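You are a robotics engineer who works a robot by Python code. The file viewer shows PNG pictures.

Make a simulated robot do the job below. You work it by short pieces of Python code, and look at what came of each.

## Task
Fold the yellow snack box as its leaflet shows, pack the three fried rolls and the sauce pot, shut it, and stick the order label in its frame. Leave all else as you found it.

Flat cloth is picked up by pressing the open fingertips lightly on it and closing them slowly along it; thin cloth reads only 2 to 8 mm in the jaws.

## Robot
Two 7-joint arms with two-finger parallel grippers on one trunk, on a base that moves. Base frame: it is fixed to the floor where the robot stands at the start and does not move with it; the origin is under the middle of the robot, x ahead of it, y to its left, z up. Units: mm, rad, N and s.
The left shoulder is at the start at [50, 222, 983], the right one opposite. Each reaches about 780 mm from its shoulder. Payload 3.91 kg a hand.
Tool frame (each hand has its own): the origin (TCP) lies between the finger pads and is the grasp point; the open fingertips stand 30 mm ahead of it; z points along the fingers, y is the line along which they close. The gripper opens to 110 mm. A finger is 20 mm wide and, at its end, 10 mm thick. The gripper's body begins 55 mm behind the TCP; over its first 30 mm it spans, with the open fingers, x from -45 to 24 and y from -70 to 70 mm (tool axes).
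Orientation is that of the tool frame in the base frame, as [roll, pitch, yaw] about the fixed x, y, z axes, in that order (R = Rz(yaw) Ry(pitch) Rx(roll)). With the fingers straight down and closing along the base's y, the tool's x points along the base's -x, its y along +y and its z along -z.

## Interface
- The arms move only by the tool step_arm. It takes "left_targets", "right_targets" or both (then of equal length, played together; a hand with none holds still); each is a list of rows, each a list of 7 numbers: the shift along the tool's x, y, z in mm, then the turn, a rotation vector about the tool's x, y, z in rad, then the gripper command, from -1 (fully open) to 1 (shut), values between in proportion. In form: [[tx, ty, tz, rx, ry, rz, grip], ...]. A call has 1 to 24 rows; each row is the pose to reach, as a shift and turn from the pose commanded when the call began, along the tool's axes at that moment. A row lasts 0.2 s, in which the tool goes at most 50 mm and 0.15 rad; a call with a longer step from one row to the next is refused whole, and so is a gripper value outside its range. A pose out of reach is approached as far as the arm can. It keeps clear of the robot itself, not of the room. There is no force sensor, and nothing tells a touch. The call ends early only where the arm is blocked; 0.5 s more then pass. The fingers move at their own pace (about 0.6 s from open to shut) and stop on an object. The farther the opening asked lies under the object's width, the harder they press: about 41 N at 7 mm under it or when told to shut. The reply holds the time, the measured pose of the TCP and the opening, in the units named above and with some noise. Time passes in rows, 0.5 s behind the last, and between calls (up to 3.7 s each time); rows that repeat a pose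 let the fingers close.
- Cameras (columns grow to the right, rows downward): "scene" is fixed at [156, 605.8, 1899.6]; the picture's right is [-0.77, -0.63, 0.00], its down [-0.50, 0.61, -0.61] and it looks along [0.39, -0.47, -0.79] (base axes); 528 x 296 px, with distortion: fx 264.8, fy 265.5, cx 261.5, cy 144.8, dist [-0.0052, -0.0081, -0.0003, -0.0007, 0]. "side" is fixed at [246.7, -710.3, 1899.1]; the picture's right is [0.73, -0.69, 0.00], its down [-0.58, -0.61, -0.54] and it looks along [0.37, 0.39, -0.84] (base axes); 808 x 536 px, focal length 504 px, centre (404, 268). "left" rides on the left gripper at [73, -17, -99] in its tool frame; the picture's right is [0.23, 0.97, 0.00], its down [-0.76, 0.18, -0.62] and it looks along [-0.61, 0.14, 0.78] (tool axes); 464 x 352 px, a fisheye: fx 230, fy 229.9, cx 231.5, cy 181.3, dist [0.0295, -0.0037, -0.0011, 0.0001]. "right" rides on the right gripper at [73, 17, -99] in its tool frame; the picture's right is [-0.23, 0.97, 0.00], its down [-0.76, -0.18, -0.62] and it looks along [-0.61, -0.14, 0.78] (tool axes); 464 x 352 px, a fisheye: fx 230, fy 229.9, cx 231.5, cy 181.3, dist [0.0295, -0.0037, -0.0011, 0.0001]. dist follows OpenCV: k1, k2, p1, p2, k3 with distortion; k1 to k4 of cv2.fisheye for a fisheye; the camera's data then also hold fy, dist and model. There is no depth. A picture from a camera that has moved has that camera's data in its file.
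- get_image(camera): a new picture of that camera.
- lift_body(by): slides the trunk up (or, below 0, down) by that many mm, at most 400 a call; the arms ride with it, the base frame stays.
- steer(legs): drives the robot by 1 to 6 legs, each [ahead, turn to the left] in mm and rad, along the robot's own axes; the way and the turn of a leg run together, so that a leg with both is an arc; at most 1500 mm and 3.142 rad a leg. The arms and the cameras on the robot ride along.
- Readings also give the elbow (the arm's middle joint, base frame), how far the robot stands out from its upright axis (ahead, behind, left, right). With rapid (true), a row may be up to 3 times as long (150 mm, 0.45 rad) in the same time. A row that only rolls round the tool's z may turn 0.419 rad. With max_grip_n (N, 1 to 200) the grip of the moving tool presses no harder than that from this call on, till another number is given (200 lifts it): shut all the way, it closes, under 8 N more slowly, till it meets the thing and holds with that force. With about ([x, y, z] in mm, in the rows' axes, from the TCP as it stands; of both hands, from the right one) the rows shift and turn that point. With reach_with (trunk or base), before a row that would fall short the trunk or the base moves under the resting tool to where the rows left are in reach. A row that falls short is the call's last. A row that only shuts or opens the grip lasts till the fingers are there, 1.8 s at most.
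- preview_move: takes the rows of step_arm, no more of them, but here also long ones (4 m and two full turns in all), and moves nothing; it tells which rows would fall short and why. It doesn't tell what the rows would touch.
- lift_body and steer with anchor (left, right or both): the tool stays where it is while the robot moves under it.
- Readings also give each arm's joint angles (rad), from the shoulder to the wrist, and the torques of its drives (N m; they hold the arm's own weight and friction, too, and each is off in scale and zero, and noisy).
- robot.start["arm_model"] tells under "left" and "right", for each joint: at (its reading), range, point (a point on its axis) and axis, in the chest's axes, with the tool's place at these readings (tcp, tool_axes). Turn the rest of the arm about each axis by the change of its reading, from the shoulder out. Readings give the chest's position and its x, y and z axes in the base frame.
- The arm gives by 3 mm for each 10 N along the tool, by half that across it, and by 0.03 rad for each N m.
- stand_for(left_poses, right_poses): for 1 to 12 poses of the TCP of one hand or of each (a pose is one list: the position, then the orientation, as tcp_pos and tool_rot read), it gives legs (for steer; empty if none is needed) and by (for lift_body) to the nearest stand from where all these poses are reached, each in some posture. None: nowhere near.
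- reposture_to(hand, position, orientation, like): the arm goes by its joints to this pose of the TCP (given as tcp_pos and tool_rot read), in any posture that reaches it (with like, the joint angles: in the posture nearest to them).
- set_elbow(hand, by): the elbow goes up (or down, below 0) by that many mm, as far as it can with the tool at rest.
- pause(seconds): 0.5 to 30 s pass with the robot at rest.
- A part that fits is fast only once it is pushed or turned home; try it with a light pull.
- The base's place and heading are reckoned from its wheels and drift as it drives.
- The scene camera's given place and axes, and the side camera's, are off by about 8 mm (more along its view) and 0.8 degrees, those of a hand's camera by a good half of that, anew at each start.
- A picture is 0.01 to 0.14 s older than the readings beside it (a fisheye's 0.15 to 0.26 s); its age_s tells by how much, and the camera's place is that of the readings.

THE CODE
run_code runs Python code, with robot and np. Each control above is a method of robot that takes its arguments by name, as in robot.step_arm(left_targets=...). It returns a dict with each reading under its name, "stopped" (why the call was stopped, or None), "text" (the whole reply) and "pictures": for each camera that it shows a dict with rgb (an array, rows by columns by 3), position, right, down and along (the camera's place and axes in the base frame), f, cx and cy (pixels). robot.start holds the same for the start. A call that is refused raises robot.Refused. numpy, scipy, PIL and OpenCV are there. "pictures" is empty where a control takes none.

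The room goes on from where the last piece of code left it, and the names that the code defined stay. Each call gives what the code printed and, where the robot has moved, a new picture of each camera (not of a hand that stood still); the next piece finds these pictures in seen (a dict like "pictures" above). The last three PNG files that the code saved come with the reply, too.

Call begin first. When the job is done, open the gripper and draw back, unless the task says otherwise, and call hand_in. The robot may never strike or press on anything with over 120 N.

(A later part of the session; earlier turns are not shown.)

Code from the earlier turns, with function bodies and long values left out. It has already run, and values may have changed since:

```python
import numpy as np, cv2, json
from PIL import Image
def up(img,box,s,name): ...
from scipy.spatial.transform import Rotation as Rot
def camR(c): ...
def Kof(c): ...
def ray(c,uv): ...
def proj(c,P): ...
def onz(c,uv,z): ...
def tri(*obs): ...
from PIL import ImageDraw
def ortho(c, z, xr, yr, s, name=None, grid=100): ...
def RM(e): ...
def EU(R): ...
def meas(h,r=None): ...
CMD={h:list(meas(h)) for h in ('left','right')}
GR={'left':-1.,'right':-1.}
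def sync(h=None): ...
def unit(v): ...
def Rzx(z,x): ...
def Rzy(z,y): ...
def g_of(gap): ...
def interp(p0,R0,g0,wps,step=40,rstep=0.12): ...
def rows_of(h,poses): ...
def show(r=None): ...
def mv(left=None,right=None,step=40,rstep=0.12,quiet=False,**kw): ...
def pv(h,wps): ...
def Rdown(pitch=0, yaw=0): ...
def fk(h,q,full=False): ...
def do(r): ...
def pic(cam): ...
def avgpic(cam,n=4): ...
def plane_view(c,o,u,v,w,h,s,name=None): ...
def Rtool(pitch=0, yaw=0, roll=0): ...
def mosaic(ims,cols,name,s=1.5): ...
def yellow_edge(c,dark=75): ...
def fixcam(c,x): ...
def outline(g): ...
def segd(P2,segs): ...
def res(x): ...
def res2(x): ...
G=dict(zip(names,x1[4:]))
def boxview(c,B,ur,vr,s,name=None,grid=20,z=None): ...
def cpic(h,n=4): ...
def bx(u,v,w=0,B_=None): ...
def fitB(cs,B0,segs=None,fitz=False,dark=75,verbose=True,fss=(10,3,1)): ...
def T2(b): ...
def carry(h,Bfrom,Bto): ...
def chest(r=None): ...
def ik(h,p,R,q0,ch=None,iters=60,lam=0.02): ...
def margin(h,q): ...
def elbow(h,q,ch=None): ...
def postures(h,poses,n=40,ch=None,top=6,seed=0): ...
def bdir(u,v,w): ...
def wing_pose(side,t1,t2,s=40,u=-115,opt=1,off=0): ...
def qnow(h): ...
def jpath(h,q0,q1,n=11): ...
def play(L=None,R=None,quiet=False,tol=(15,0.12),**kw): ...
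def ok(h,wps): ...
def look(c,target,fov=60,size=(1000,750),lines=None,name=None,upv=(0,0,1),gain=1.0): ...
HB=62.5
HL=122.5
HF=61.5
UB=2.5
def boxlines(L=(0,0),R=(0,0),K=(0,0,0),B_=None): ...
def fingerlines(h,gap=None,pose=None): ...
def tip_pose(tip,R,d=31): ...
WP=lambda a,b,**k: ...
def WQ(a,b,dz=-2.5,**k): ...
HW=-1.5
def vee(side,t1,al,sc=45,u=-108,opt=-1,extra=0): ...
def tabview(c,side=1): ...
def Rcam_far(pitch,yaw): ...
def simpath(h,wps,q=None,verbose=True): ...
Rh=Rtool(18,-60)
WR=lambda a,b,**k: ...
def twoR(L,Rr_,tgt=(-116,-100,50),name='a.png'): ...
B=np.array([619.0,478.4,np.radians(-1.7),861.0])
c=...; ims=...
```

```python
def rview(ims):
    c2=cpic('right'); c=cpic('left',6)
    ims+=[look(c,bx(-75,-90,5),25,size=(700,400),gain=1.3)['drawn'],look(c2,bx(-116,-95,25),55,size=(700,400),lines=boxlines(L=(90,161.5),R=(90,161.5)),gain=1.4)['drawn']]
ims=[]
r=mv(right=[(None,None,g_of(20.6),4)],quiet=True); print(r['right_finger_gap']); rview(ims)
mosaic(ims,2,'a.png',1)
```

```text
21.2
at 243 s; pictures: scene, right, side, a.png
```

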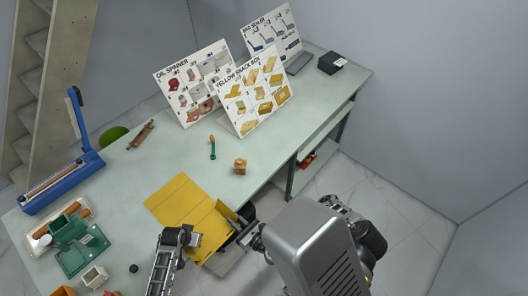

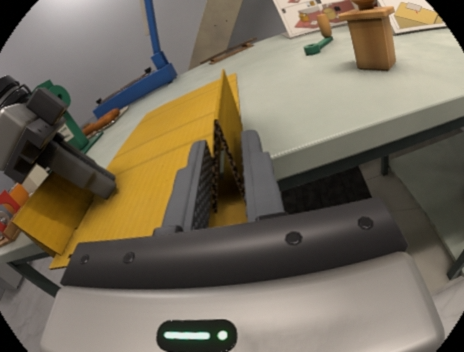

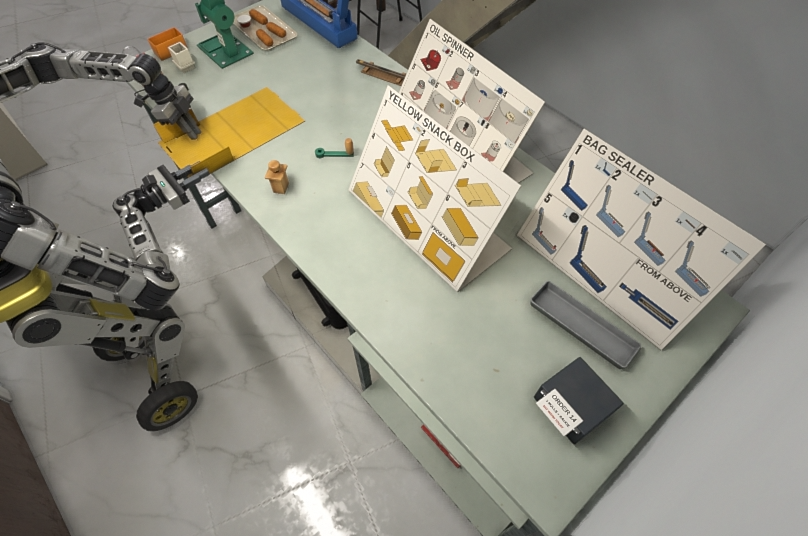

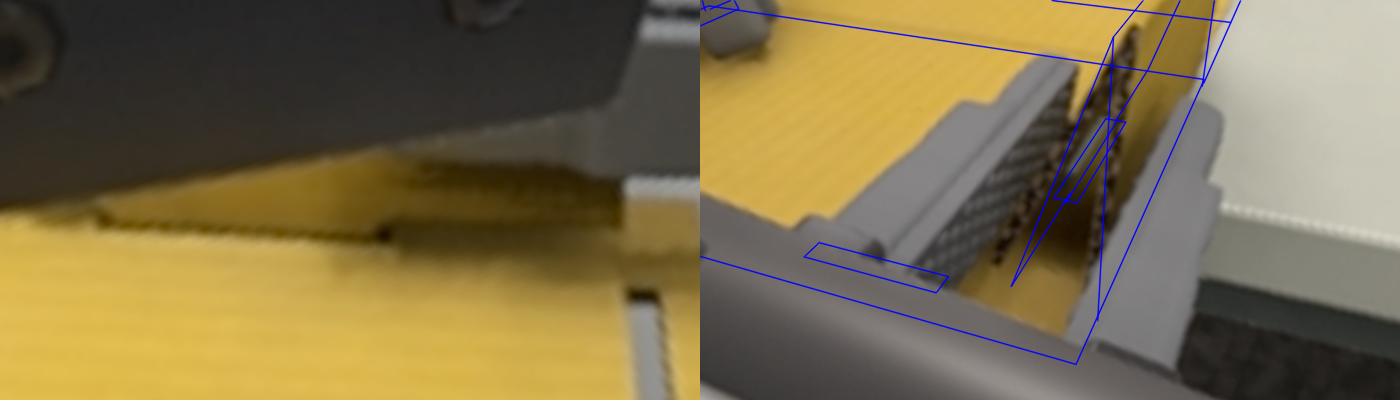

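```python
def section(c,u,vr,wr,s=8,gain=1.5,name=None,grid=10):
    im=plane_view(c,bx(u,vr[1],wr[1]),bdir(0,-1,0),bdir(0,0,-1),vr[1]-vr[0],wr[1]-wr[0],s)
    im=Image.fromarray((255*(im/255.)**(1/gain)).astype(np.uint8)); d=ImageDraw.Draw(im,'RGBA')
    for x in np.arange(np.ceil(wr[0]/grid)*grid,wr[1],grid):
        r=(wr[1]-x)*s; d.line([(0,r),(im.width,r)],fill=(0,0,255,50)); d.text((2,r),str(int(x)),fill=(0,0,255,255))
    for y in np.arange(np.ceil(vr[0]/grid)*grid,vr[1],grid):
        r=(vr[1]-y)*s; d.line([(r,0),(r,im.height)],fill=(0,0,255,50)); d.text((r+2,2),str(int(y)),fill=(0,0,255,255))
    if name: im.save(name)
    return np.array(im)
c2=cpic('right',8); section(c2,-116.5,(-130,-60),(-15,75),10,name='a.png');
```

```text
at 243 s; pictures: a.png
```

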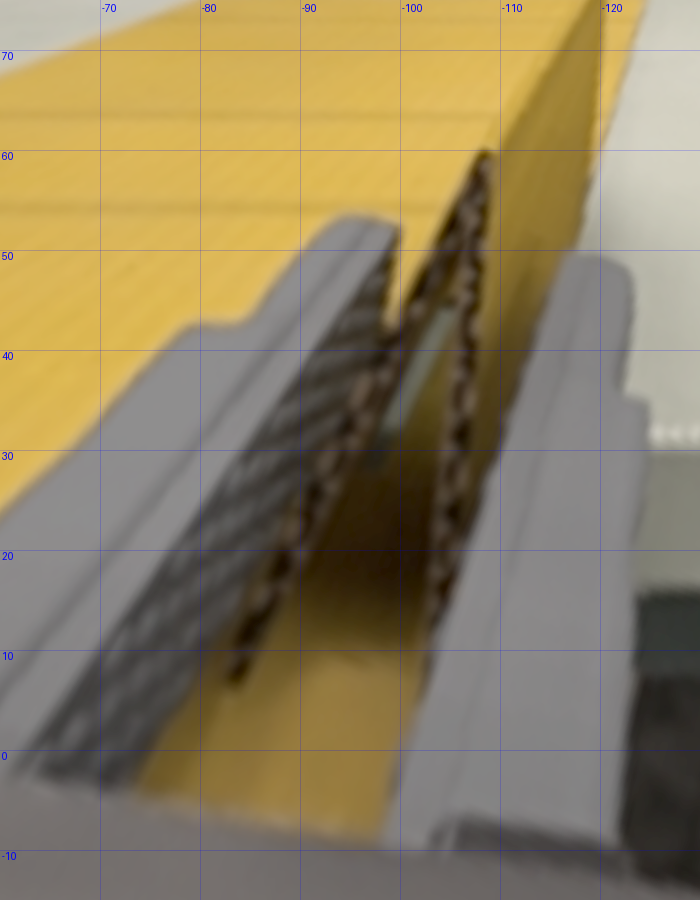

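```python
def rot_about(h,pt,axis,deg):
    p,R=CMD[h]; Q=Rot.from_rotvec(unit(axis)*np.radians(deg)).as_matrix(); return pt+Q@(p-pt),Q@R
p,R=CMD['right']; cands=[p+R@np.array([-10,s_*10.3,0]) for s_ in (1,-1)]; pt=min(cands,key=lambda q:q[1]); print(pt,bx(-108,-106.8,13))
ims=[]
r=mv(right=[rot_about('right',pt,bdir(1,0,0),-a) for a in (3,6,9,11)]+[(None,None,None,2)],quiet=True); rview(ims)
r=mv(right=[(None,None,g_of(17.4),4)],quiet=True); print(r['right_finger_gap']); rview(ims)
mosaic(ims,2,'a.png',1)
c2=cpic('right',8); section(c2,-116.5,(-130,-60),(-15,75),8,name='b.png');
```

```text
[507.8 373.3 873.4] [507.9 374.9 874. ]
19.8
at 245 s; pictures: scene, right, side, a.png, b.png
```

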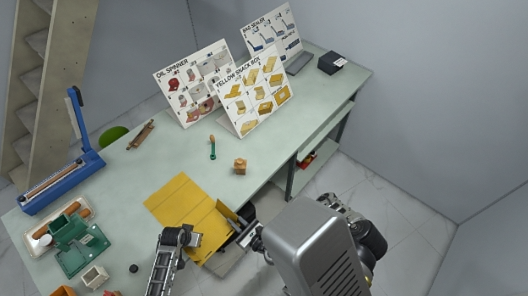

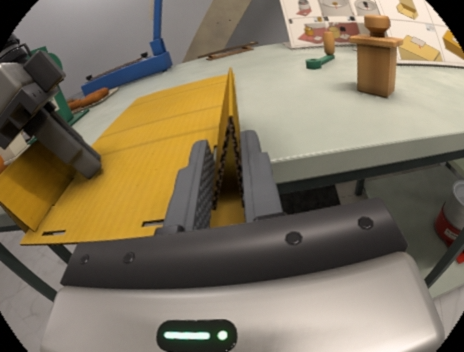

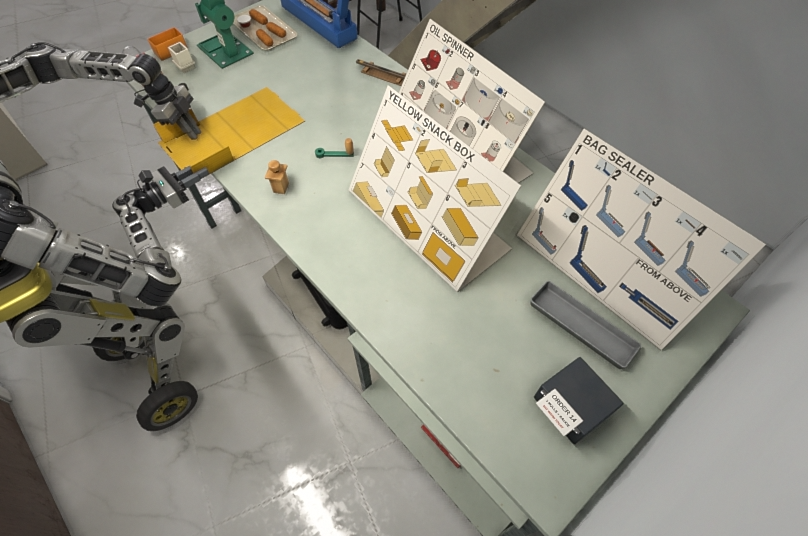

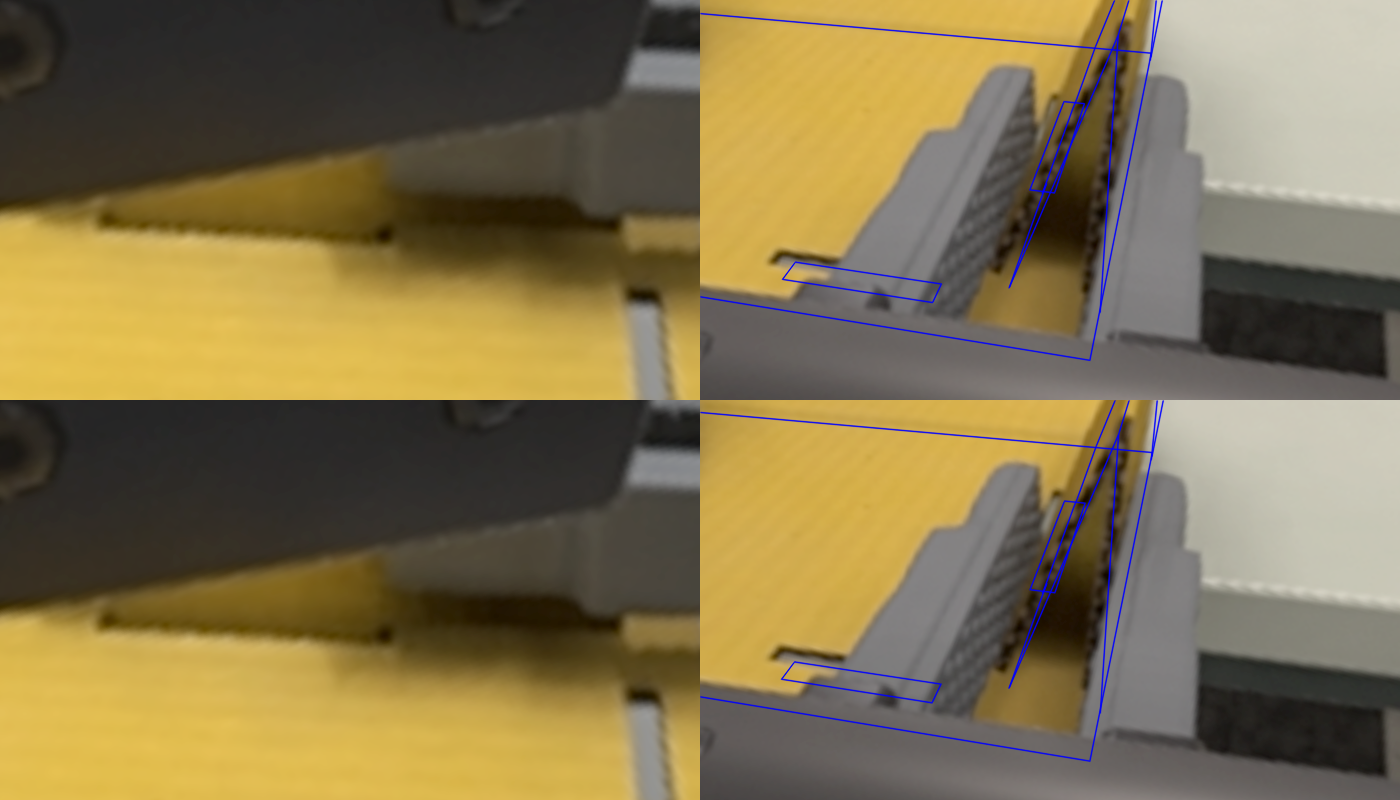

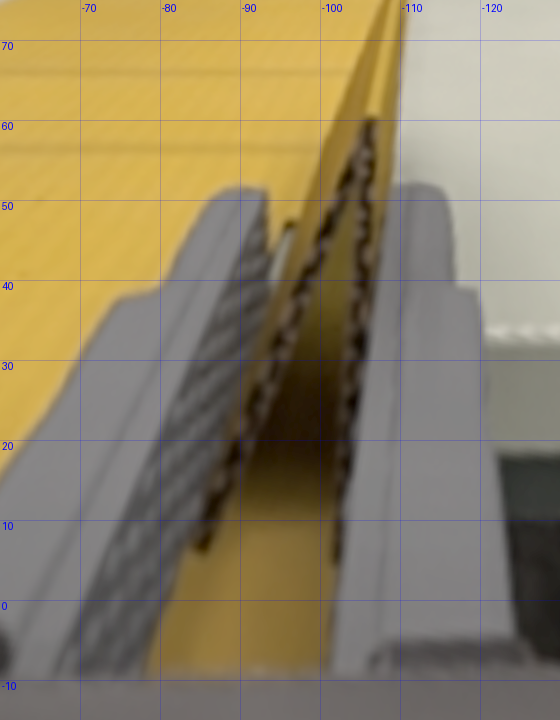

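```python
p,R=CMD['right']; ims=[]
r=mv(right=[(p+bdir(0,2.5,0),R,g_of(23),3)],quiet=True); print(r['right_finger_gap']); rview(ims)
r=mv(right=[(p+bdir(0,6,0),R,g_of(30),3)],quiet=True); print(r['right_finger_gap']); rview(ims)
mosaic(ims,2,'a.png',1)
c2=cpic('right',8); section(c2,-116.5,(-130,-60),(-15,75),8,name='b.png');
```

```text
25.3
30.4
at 247 s; pictures: scene, right, side, a.png, b.png
```

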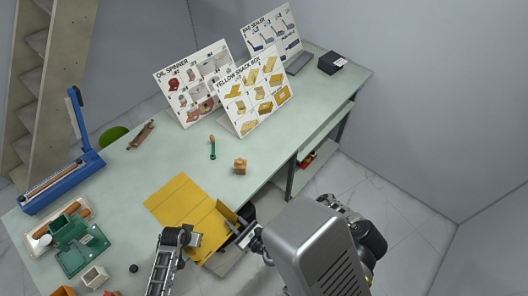

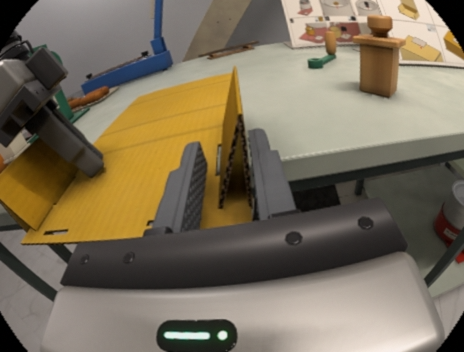

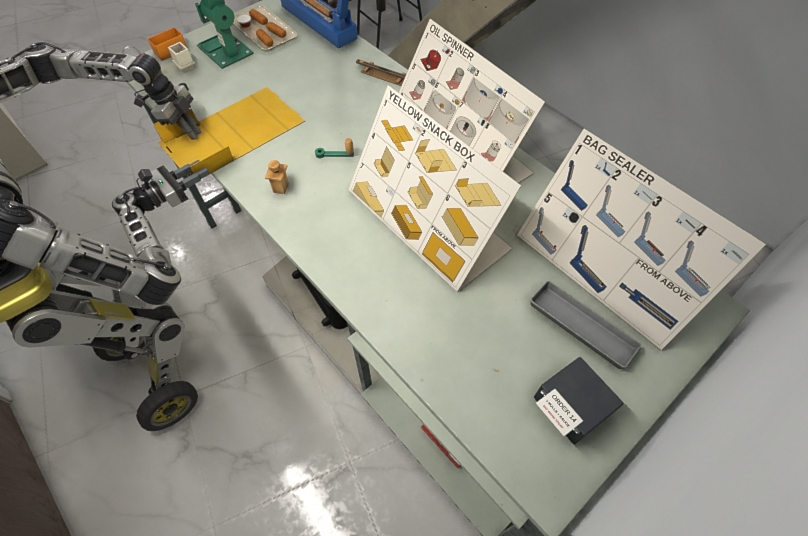

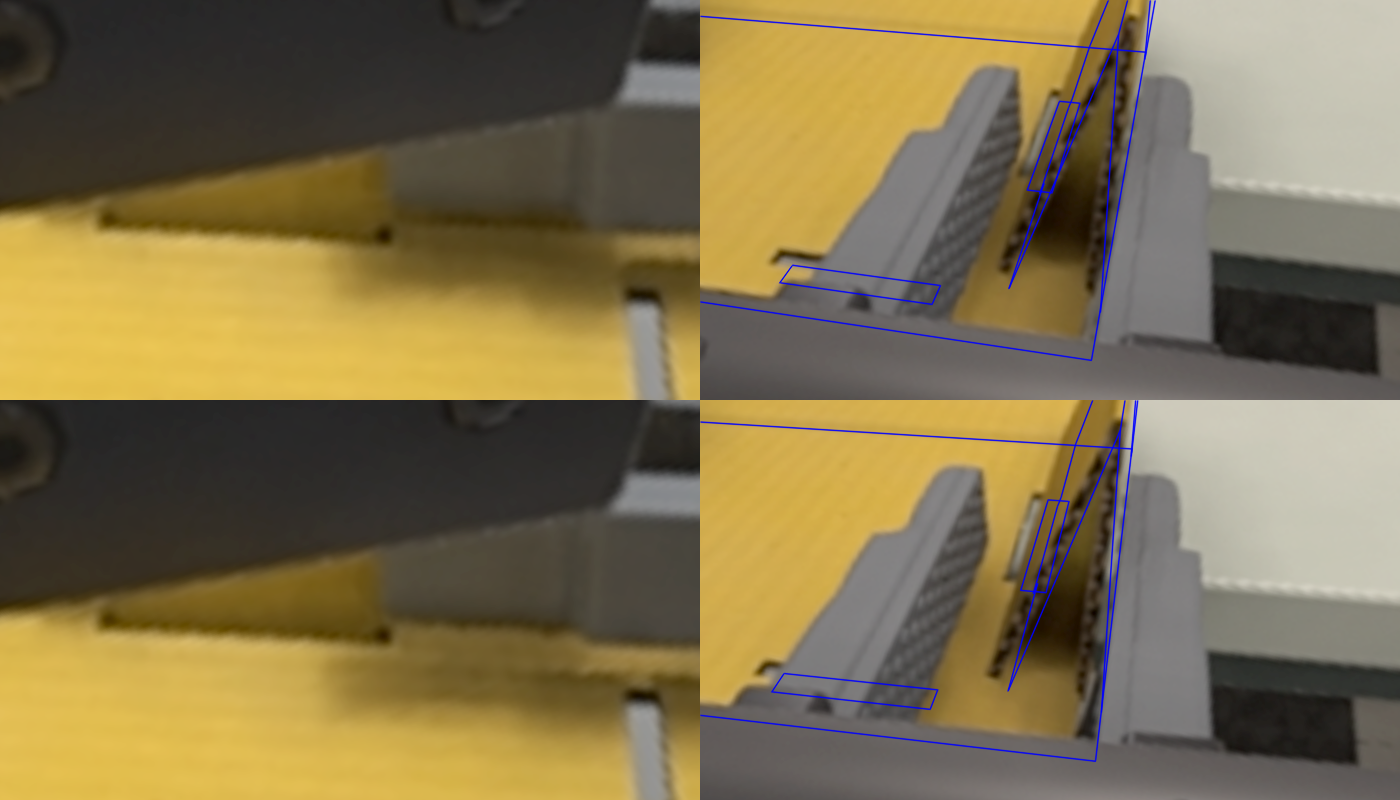

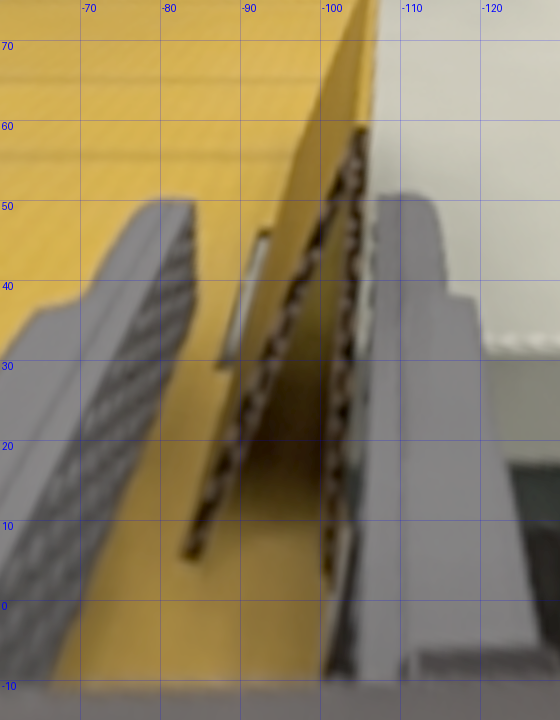

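```python
Rv=Rzx(bdir(1,0,0),bdir(0,0,1)); ims=[]
mv(right=[(p+bdir(0,8,0),R,g_of(50),3),(bx(-108,-91,45),Rv)],step=10,quiet=True); rview(ims)
for v in (85,82,79.5):
    r=mv(right=[(bx(-108,-v,45),Rv,None,3)],quiet=True); print(v,meas('right')[0]-CMD['right'][0],r['right_joint torques'])
rview(ims)
mv(right=[(bx(-108,-91,45),Rv),(bx(-175,-91,40),Rv),(None,None,None,2)],step=15,quiet=True); rview(ims)
mosaic(ims,2,'a.png',1)
c2=cpic('right',8); section(c2,-116.5,(-130,-60),(-15,75),8,name='b.png');
```

```text
85 [0.5 0.2 0.9] [8.13, -0.5, 3.66, 3.61, -1.16, -0.1, -0.11]
82 [ 0.3 -1.4  1.5] [8.46, -1.74, 3.07, 3.69, -0.87, 0.51, -0.11]
79.5 [ 0.4 -3.3  1.5] [7.88, -1.7, 2.87, 3.95, -0.7, 0.63, -0.11]
at 253 s; pictures: scene, right, side, a.png, b.png
```

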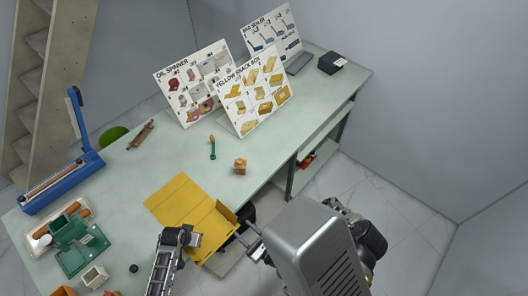

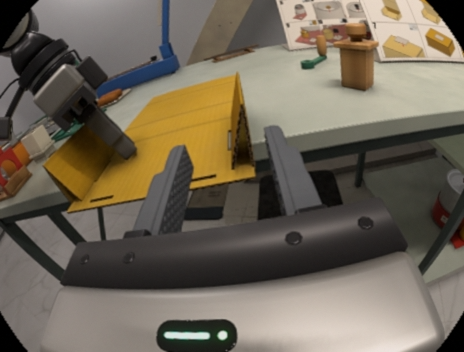

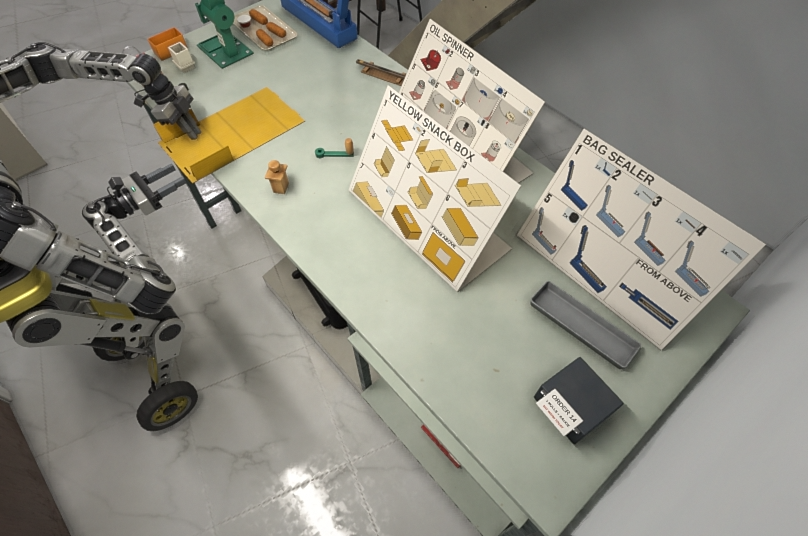

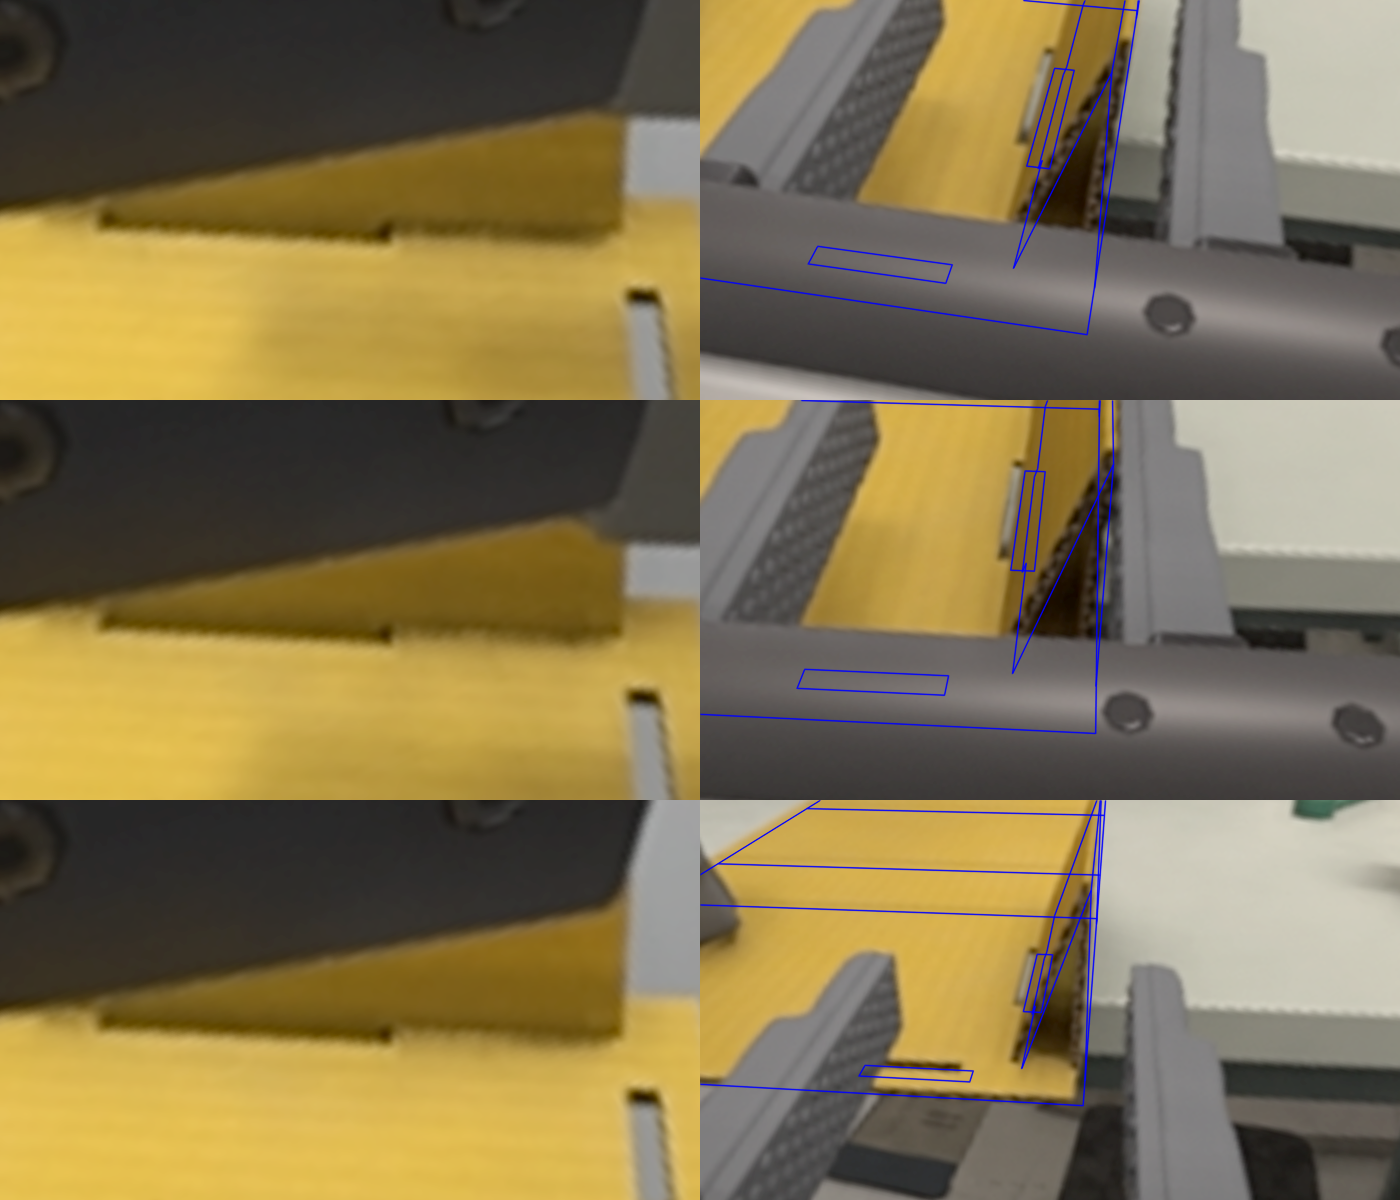

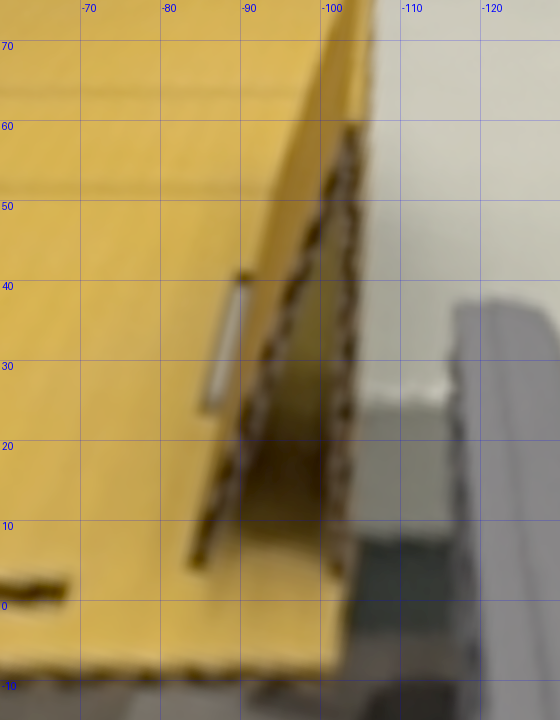

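```python
mv(right=[((440,330,890),None),((430,200,880),None)],quiet=True)
mv(left=[tip_pose(bx(-30,54,15),Rh)+(None,2),tip_pose(bx(-30,40,110),Rh),(bx(-45,-20,170),Rtool(0,-20),g_of(60)),(bx(-50,-101,140),Rtool(0,-1.7)),(None,None,None,2)],quiet=True)
c=cpic('left')
SEGB=outline(G); 
def baseonly():
    hw=G['hw']; g=G
    half=[(-130,0),(-130,hw),(-116,hw)]; segs=[(half[i],half[i+1]) for i in range(2)]+[((0,hw),(249.2,hw)),((249.2,hw),(249.2,0))]
    q=[(-122,39),(-122,72),(-116.6,72),(-116.6,39)]; segs+=[(q[i],q[(i+1)%4]) for i in range(4)]
    return np.array(segs,float)
SEG2=baseonly()
BL=fitB([c],B,SEG2,fss=(3,1))
look(c,bx(-40,-50,20),100,lines=boxlines(L=(90,161.5),R=(90,161.5),B_=BL),name='a.png'); show()
```

```text
B [621.4 479.8] deg -1.63 z 861.0 n 764 inl 332 med 20.96
left [565.3 378.  999.3] err [-0.7 -0.9 -1.7] rot err 0.006 gap 59.9 q [1.61, -0.19, -1.4, 0.81, 1.49, -1.72, 0.98] elb [397.7, 609.2, 1151.2]
right [429.  199.1 880.8] err [-1.  -0.9  0.8] rot err 0.004 gap 50.5 q [0.48, 1.22, -1.57, 2.25, -1.14, -1.35, -1.08] elb [159.1, -28.2, 1029.5]
t 258.4 base [61.0, 465.4, -0.005] chest [59.1, 465.8, 1134.9] stopped None
at 258 s; pictures: scene, right, left, side, a.png
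```

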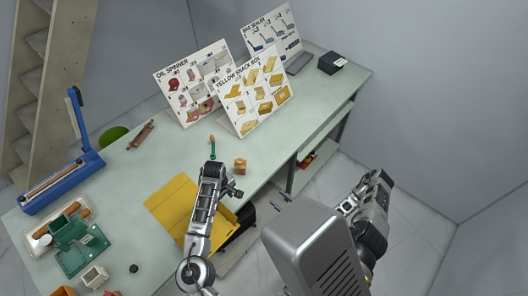

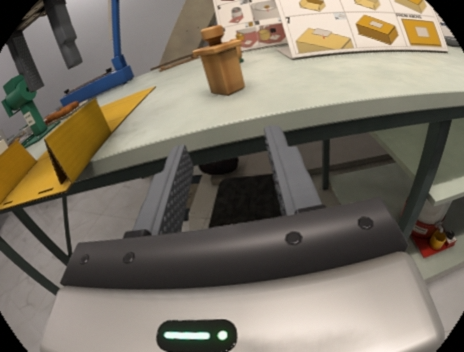

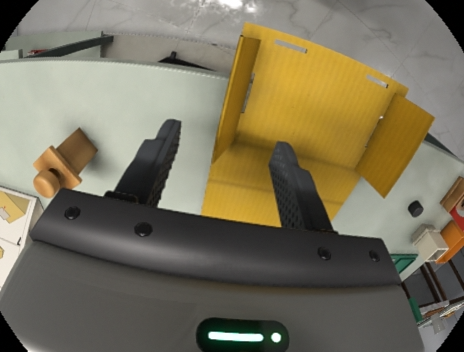

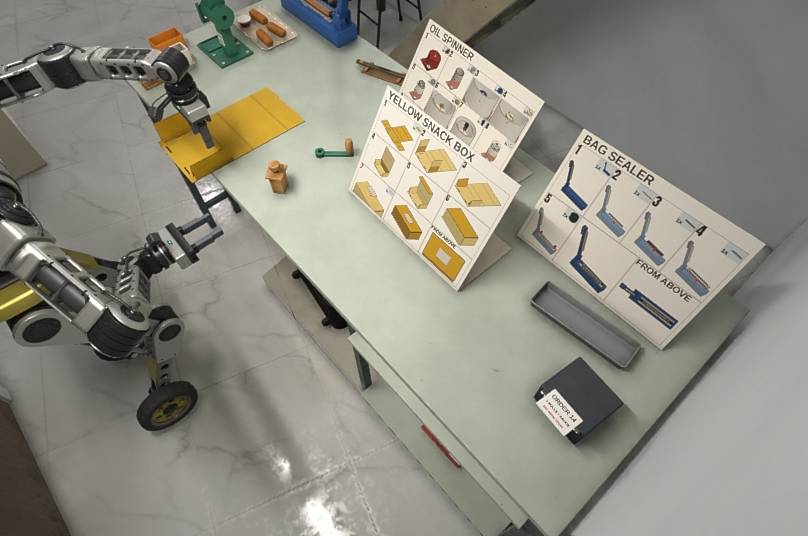

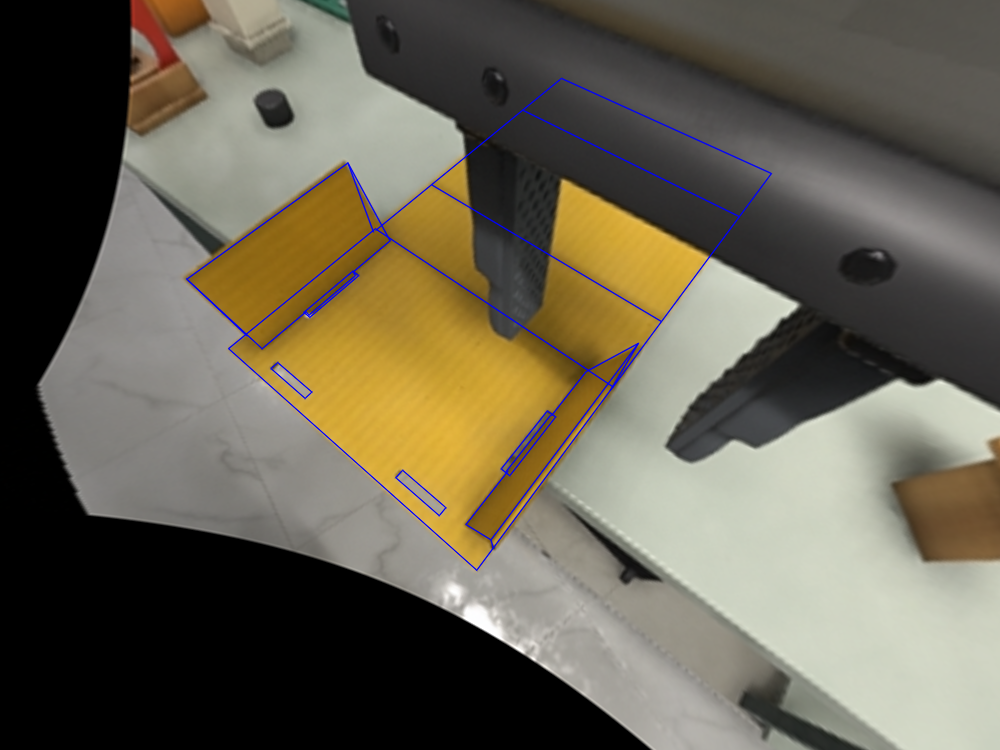

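```python
B=np.array([620.8,479.4,np.radians(-1.65),861.0])
Rg=Rtool(0,np.degrees(B[2]))
mv(left=[(bx(-50,-101,100),Rg,g_of(40)),(bx(-50,-101,65),Rg),(None,None,None,2)],step=15,quiet=True)
r=mv(left=[(None,None,g_of(20),2),(None,None,1.0,5)],max_grip_n=8)
def Bctr(cx,cy,deg,uc=61):
    t=np.radians(deg); return np.array([cx-uc*np.cos(t),cy-uc*np.sin(t),t,B[3]])
c0_=bx(61,0)
Bs=[Bctr(np.interp(a,[-91.1,-1.65],[668,c0_[0]]),np.interp(a,[-91.1,-1.65],[470,c0_[1]]),a) for a in np.linspace(-1.65,-91.1,21)[1:]]
Bs+=[Bctr(x,np.interp(x,[616,668],[460,470]),-91.1) for x in (655,642,629,616)]
wps=[carry('left',B,b) for b in Bs]; wps=[(p+[0,0,1.0],R) for p,R in wps]
ok('left',wps)
r=mv(left=wps[:10])
```

```text
left [567.1 378.9 925.5] err [-0.8 -1.  -0.5] rot err 0.009 gap 10.4 q [1.48, -0.19, -1.45, 0.82, 1.41, -1.61, 0.98] elb [395.3, 607.1, 1111.4]
right [428.9 198.9 880.7] err [-1.1 -1.1  0.7] rot err 0.004 gap 50.5 q [0.48, 1.22, -1.57, 2.25, -1.14, -1.35, -1.08] elb [159.1, -28.2, 1029.5]
t 264.2 base [61.0, 465.4, -0.005] chest [59.1, 465.5, 1134.9] stopped None
left [525.9 483.7 929.1] err [ 0.7 -0.8  2.1] rot err 0.005 gap 9.9 q [1.47, 0.26, -1.48, 1.46, 1.47, -1.63, 0.39] elb [403.3, 744.2, 1101.4]
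right [428.9 198.9 880.8] err [-1.1 -1.1  0.8] rot err 0.002 gap 50.5 q [0.48, 1.23, -1.57, 2.26, -1.13, -1.35, -1.08] elb [159.3, -32.5, 1025.9]
t 266.7 base [61.0, 465.4, -0.005] chest [58.3, 465.5, 1132.4] stopped None
at 267 s; pictures: scene, right, left, side
```

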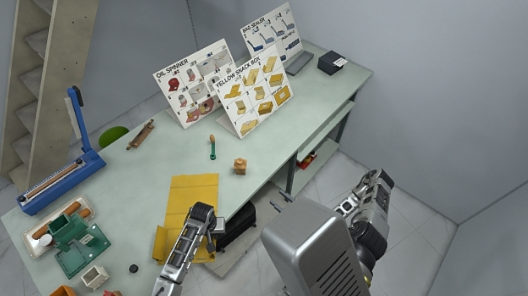

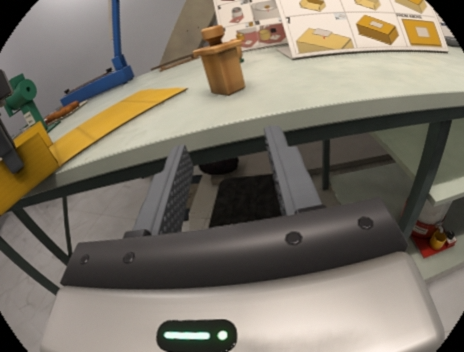

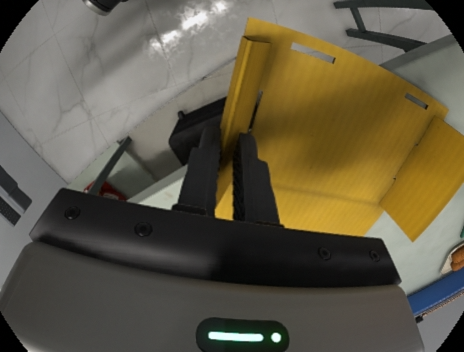

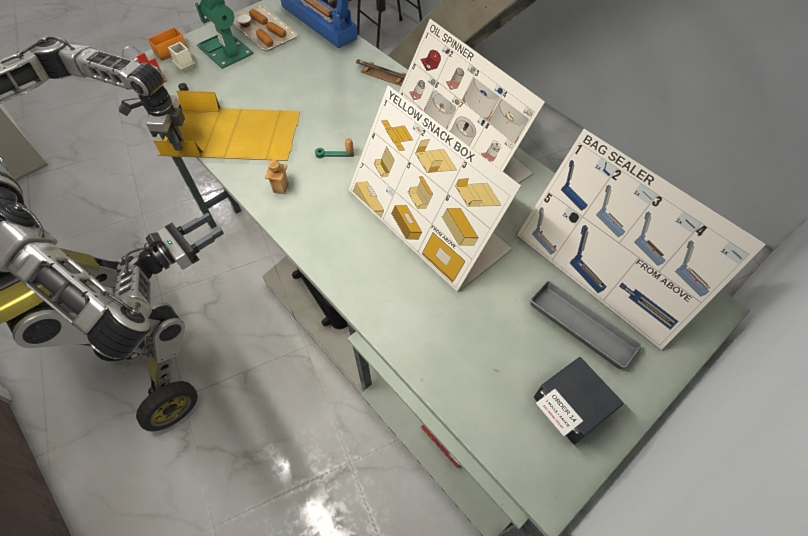

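```python
r=mv(left=wps[10:]+[(wps[-1][0]-[0,0,1.5],None,None,2)])
B=Bs[-1].copy()
mv(left=[(None,None,g_of(40),3),(CMD['left'][0]+[0,0,70],None)],step=20,quiet=True)
mv(left=[(bx(-40,-40,160),Rtool(10,-60),-1.0),(None,None,None,2)],quiet=True)
c=cpic('left'); BL=fitB([c],B,SEG2,fss=(6,3,1))
look(c,bx(30,-20,0),110,lines=boxlines(L=(90,161.5),R=(90,161.5),B_=BL),name='a.png'); show()
```

```text
left [516.5 573.2 926.9] err [-0.6  0.3  1.4] rot err 0.008 gap 9.9 q [1.45, 0.55, -1.48, 1.67, 1.47, -1.6, -0.46] elb [374.6, 824.5, 1105.2]
right [428.9 198.9 880.5] err [-1.1 -1.1  0.5] rot err 0.003 gap 50.5 q [0.47, 1.22, -1.57, 2.24, -1.14, -1.35, -1.07] elb [162.1, -29.6, 1028.2]
t 270.0 base [61.0, 465.3, -0.005] chest [58.7, 464.9, 1137.7] stopped None
B [617.3 518.1] deg -90.46 z 861.0 n 483 inl 274 med 0.57
left [ 577.9  560.5 1021.6] err [-0.  -1.2  0.6] rot err 0.004 gap 110.0 q [1.61, 0.48, -1.37, 1.42, 1.59, -1.62, -0.09] elb [385.7, 807.1, 1148.2]
right [429.  198.8 880.9] err [-1.  -1.2  0.9] rot err 0.003 gap 50.5 q [0.48, 1.23, -1.57, 2.26, -1.13, -1.35, -1.08] elb [161.4, -33.3, 1027.5]
t 273.6 base [61.0, 465.4, -0.005] chest [58.5, 464.7, 1131.5] stopped None
at 274 s; pictures: scene, right, left, side, a.png
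```

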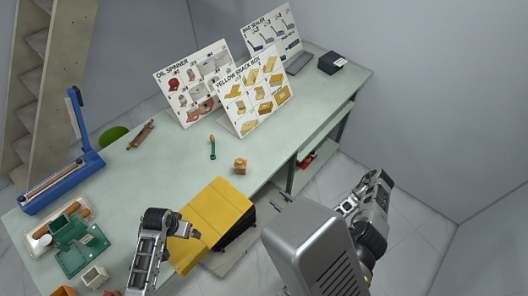

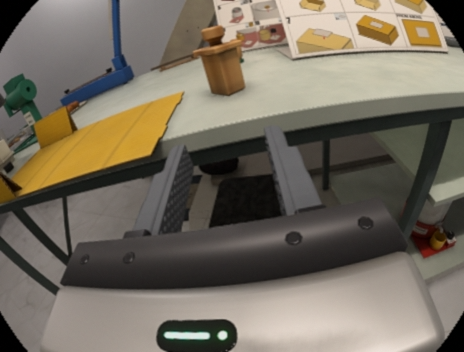

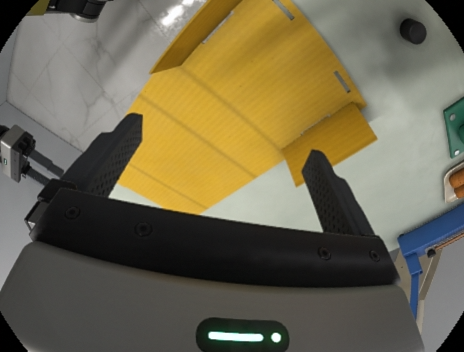

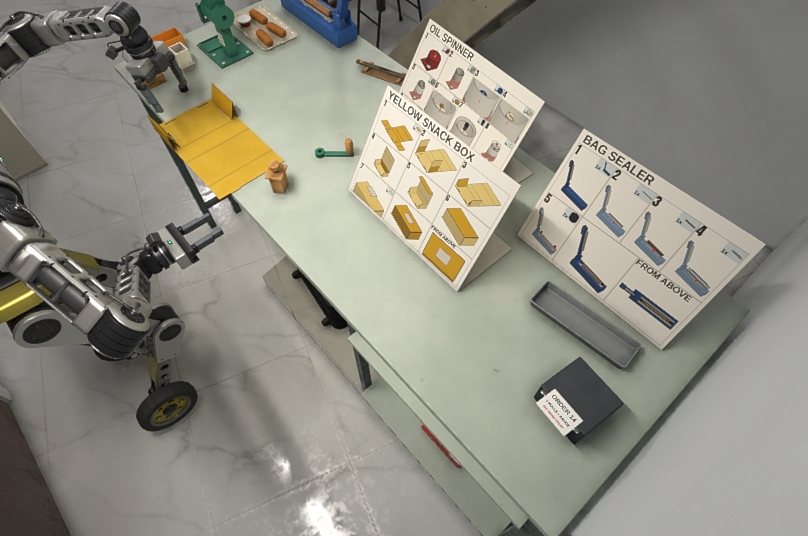

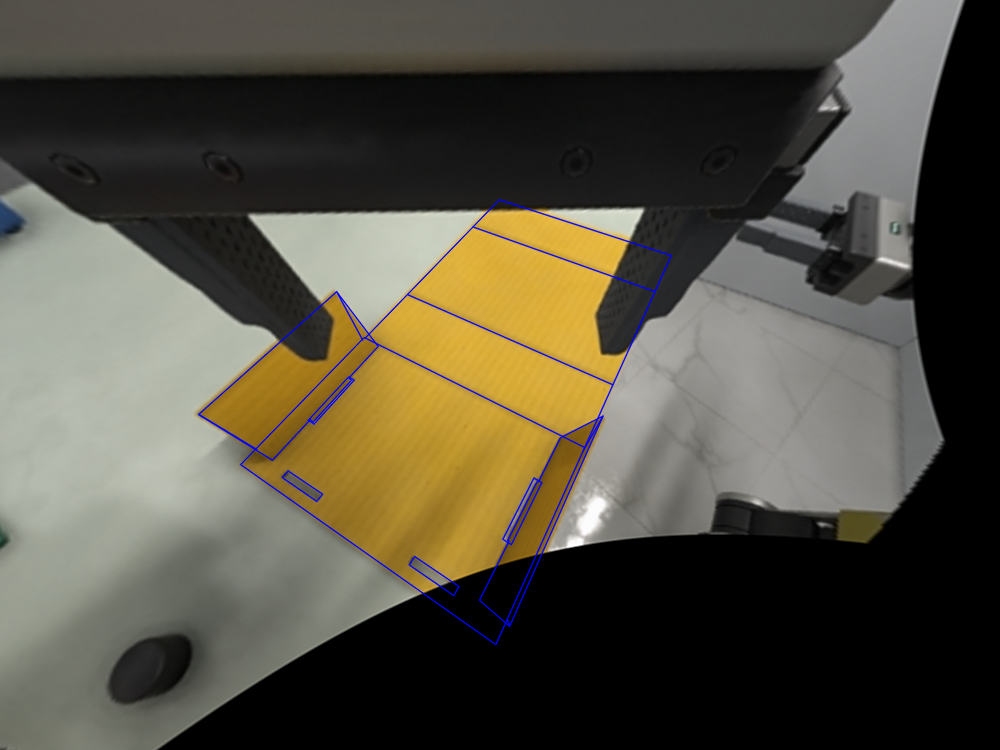

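```python
B=BL.copy()
def back_pose(k1,k2,k3,s=38,v=-109,on=2,off=0):
    p=np.array([UB,HW]); an=0
    for i,(k,l) in enumerate(zip((k1,k2,k3),(HB,HL,HF))):
        an+=np.radians(k); d=np.array([np.cos(an),np.sin(an)])
        if i==on: p=p+s*d+off*np.array([-d[1],d[0]]); break
        p=p+l*d
    return bx(p[0],v,p[1]),Rzx(bdir(0,1,0),-bdir(d[0],0,d[1]))
Rh=Rtool(28,-80)
mv(left=[tip_pose(bx(-95,0,80),Rh)+(g_of(60),),tip_pose(bx(-95,0,14),Rh)],quiet=True)
for w in (8,4,2,0):
    r=mv(left=[tip_pose(bx(-95,0,w),Rh)+(None,2)],quiet=True); print(w,meas('left')[0]-CMD['left'][0],r['left_joint torques'])
c=cpic('left'); BL=fitB([c],B,SEG2,fss=(3,1))
pre=[(np.array([440,250,880.]),back_pose(90,90,0)[1]),(np.array([440,280,870.]),back_pose(90,0,0)[1]),back_pose(0,0,0,v=-165)]
wps=pre+[back_pose(0,0,0),back_pose(30,10,0),back_pose(60,10,0),back_pose(90,10,0),back_pose(90,15,45),back_pose(90,15,90),back_pose(90,15,138)]
pv('right',wps);
```

```text
8 [ 1.3 -1.9 -0.5] [10.97, -0.02, 4.93, 0.24, 0.55, 0.4, 0.24]
4 [-0.5 -1.4  1.2] [9.98, 0.18, 3.91, 0.37, 0.33, 0.0, 0.23]
2 [ 0.9 -1.5  3.6] [7.95, 0.79, 2.89, 0.49, -0.24, 0.21, 0.19]
0 [ 1.  -1.3  5.2] [7.86, 0.87, 2.57, 0.53, -0.26, 0.02, 0.35]
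B [618.2 519.2] deg -90.72 z 861.0 n 126 inl 36 med 29.64
every row is in reach
at 280 s; pictures: scene, right, left, side
```

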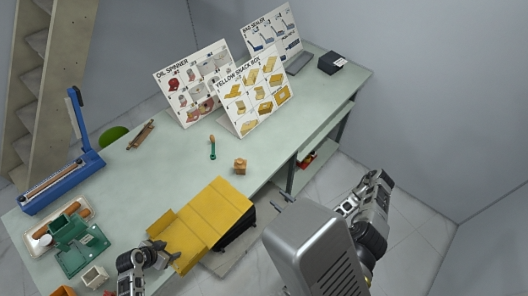

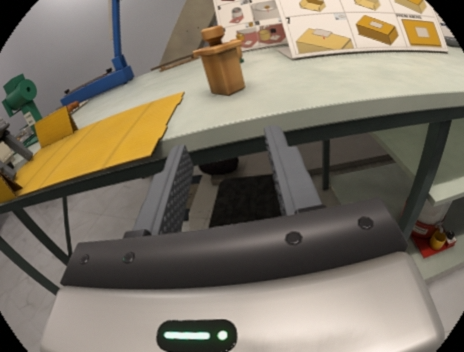

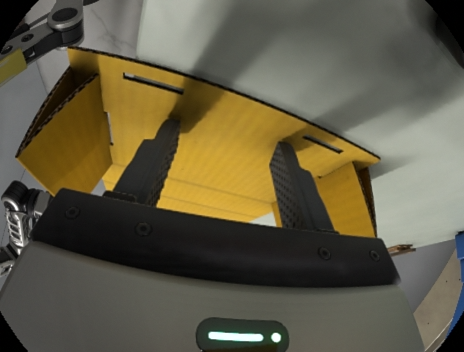

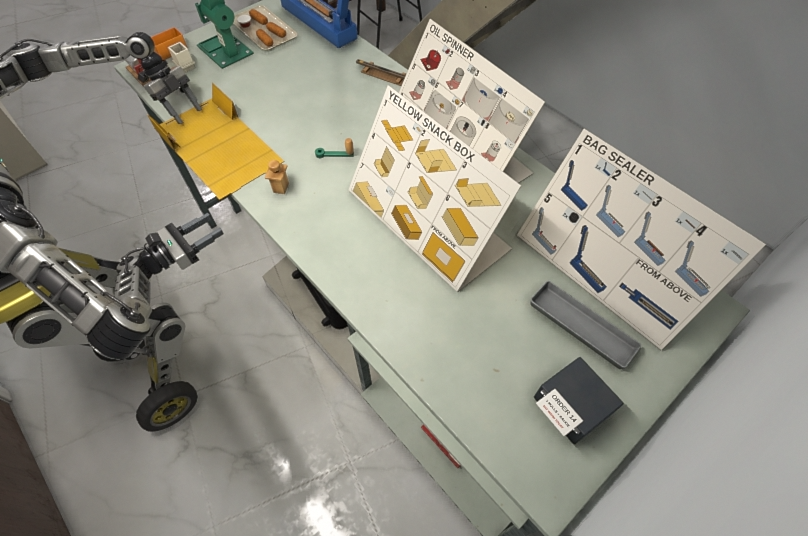

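```python
B[:2]=[617.6,518.6]; B[2]=np.radians(-90.55)
mv(right=pre[:2]+[pre[2]+(g_of(30),),(None,None,None,2)],quiet=True)
c2=cpic('right'); LR=dict(L=(90,161.5),R=(90,161.5))
ims=[look(c2,bx(200,-105,0),70,size=(700,500),lines=boxlines(**LR),gain=1.3)['drawn']]
mv(right=[back_pose(0,0,0),(None,None,None,2)],step=15,quiet=True)
mv(right=[(None,None,g_of(12)),(None,None,None,2),(None,None,1.0),(None,None,None,4)],max_grip_n=8)
c2=cpic('right'); ims+=[look(c2,bx(200,-105,0),70,size=(700,500),lines=boxlines(**LR),gain=1.3)['drawn']]
mosaic(ims,2,'a.png',1)
```

```text
left [616.5 626.1 893.6] err [ 1.  -1.4  5.2] rot err 0.004 gap 60.5 q [1.26, 0.66, -1.27, 1.25, 1.68, -1.26, -0.89] elb [349.6, 852.4, 1062.1]
right [506.2 293.7 861. ] err [-0.2 -0.5  1.5] rot err 0.003 gap 2.4 q [-0.29, 0.11, -0.26, 2.02, -1.11, -0.32, 2.69] elb [39.7, 214.8, 841.8]
t 295.7 base [61.0, 465.3, -0.005] chest [57.8, 465.7, 1131.6] stopped None
at 296 s; pictures: scene, right, side, a.png
```

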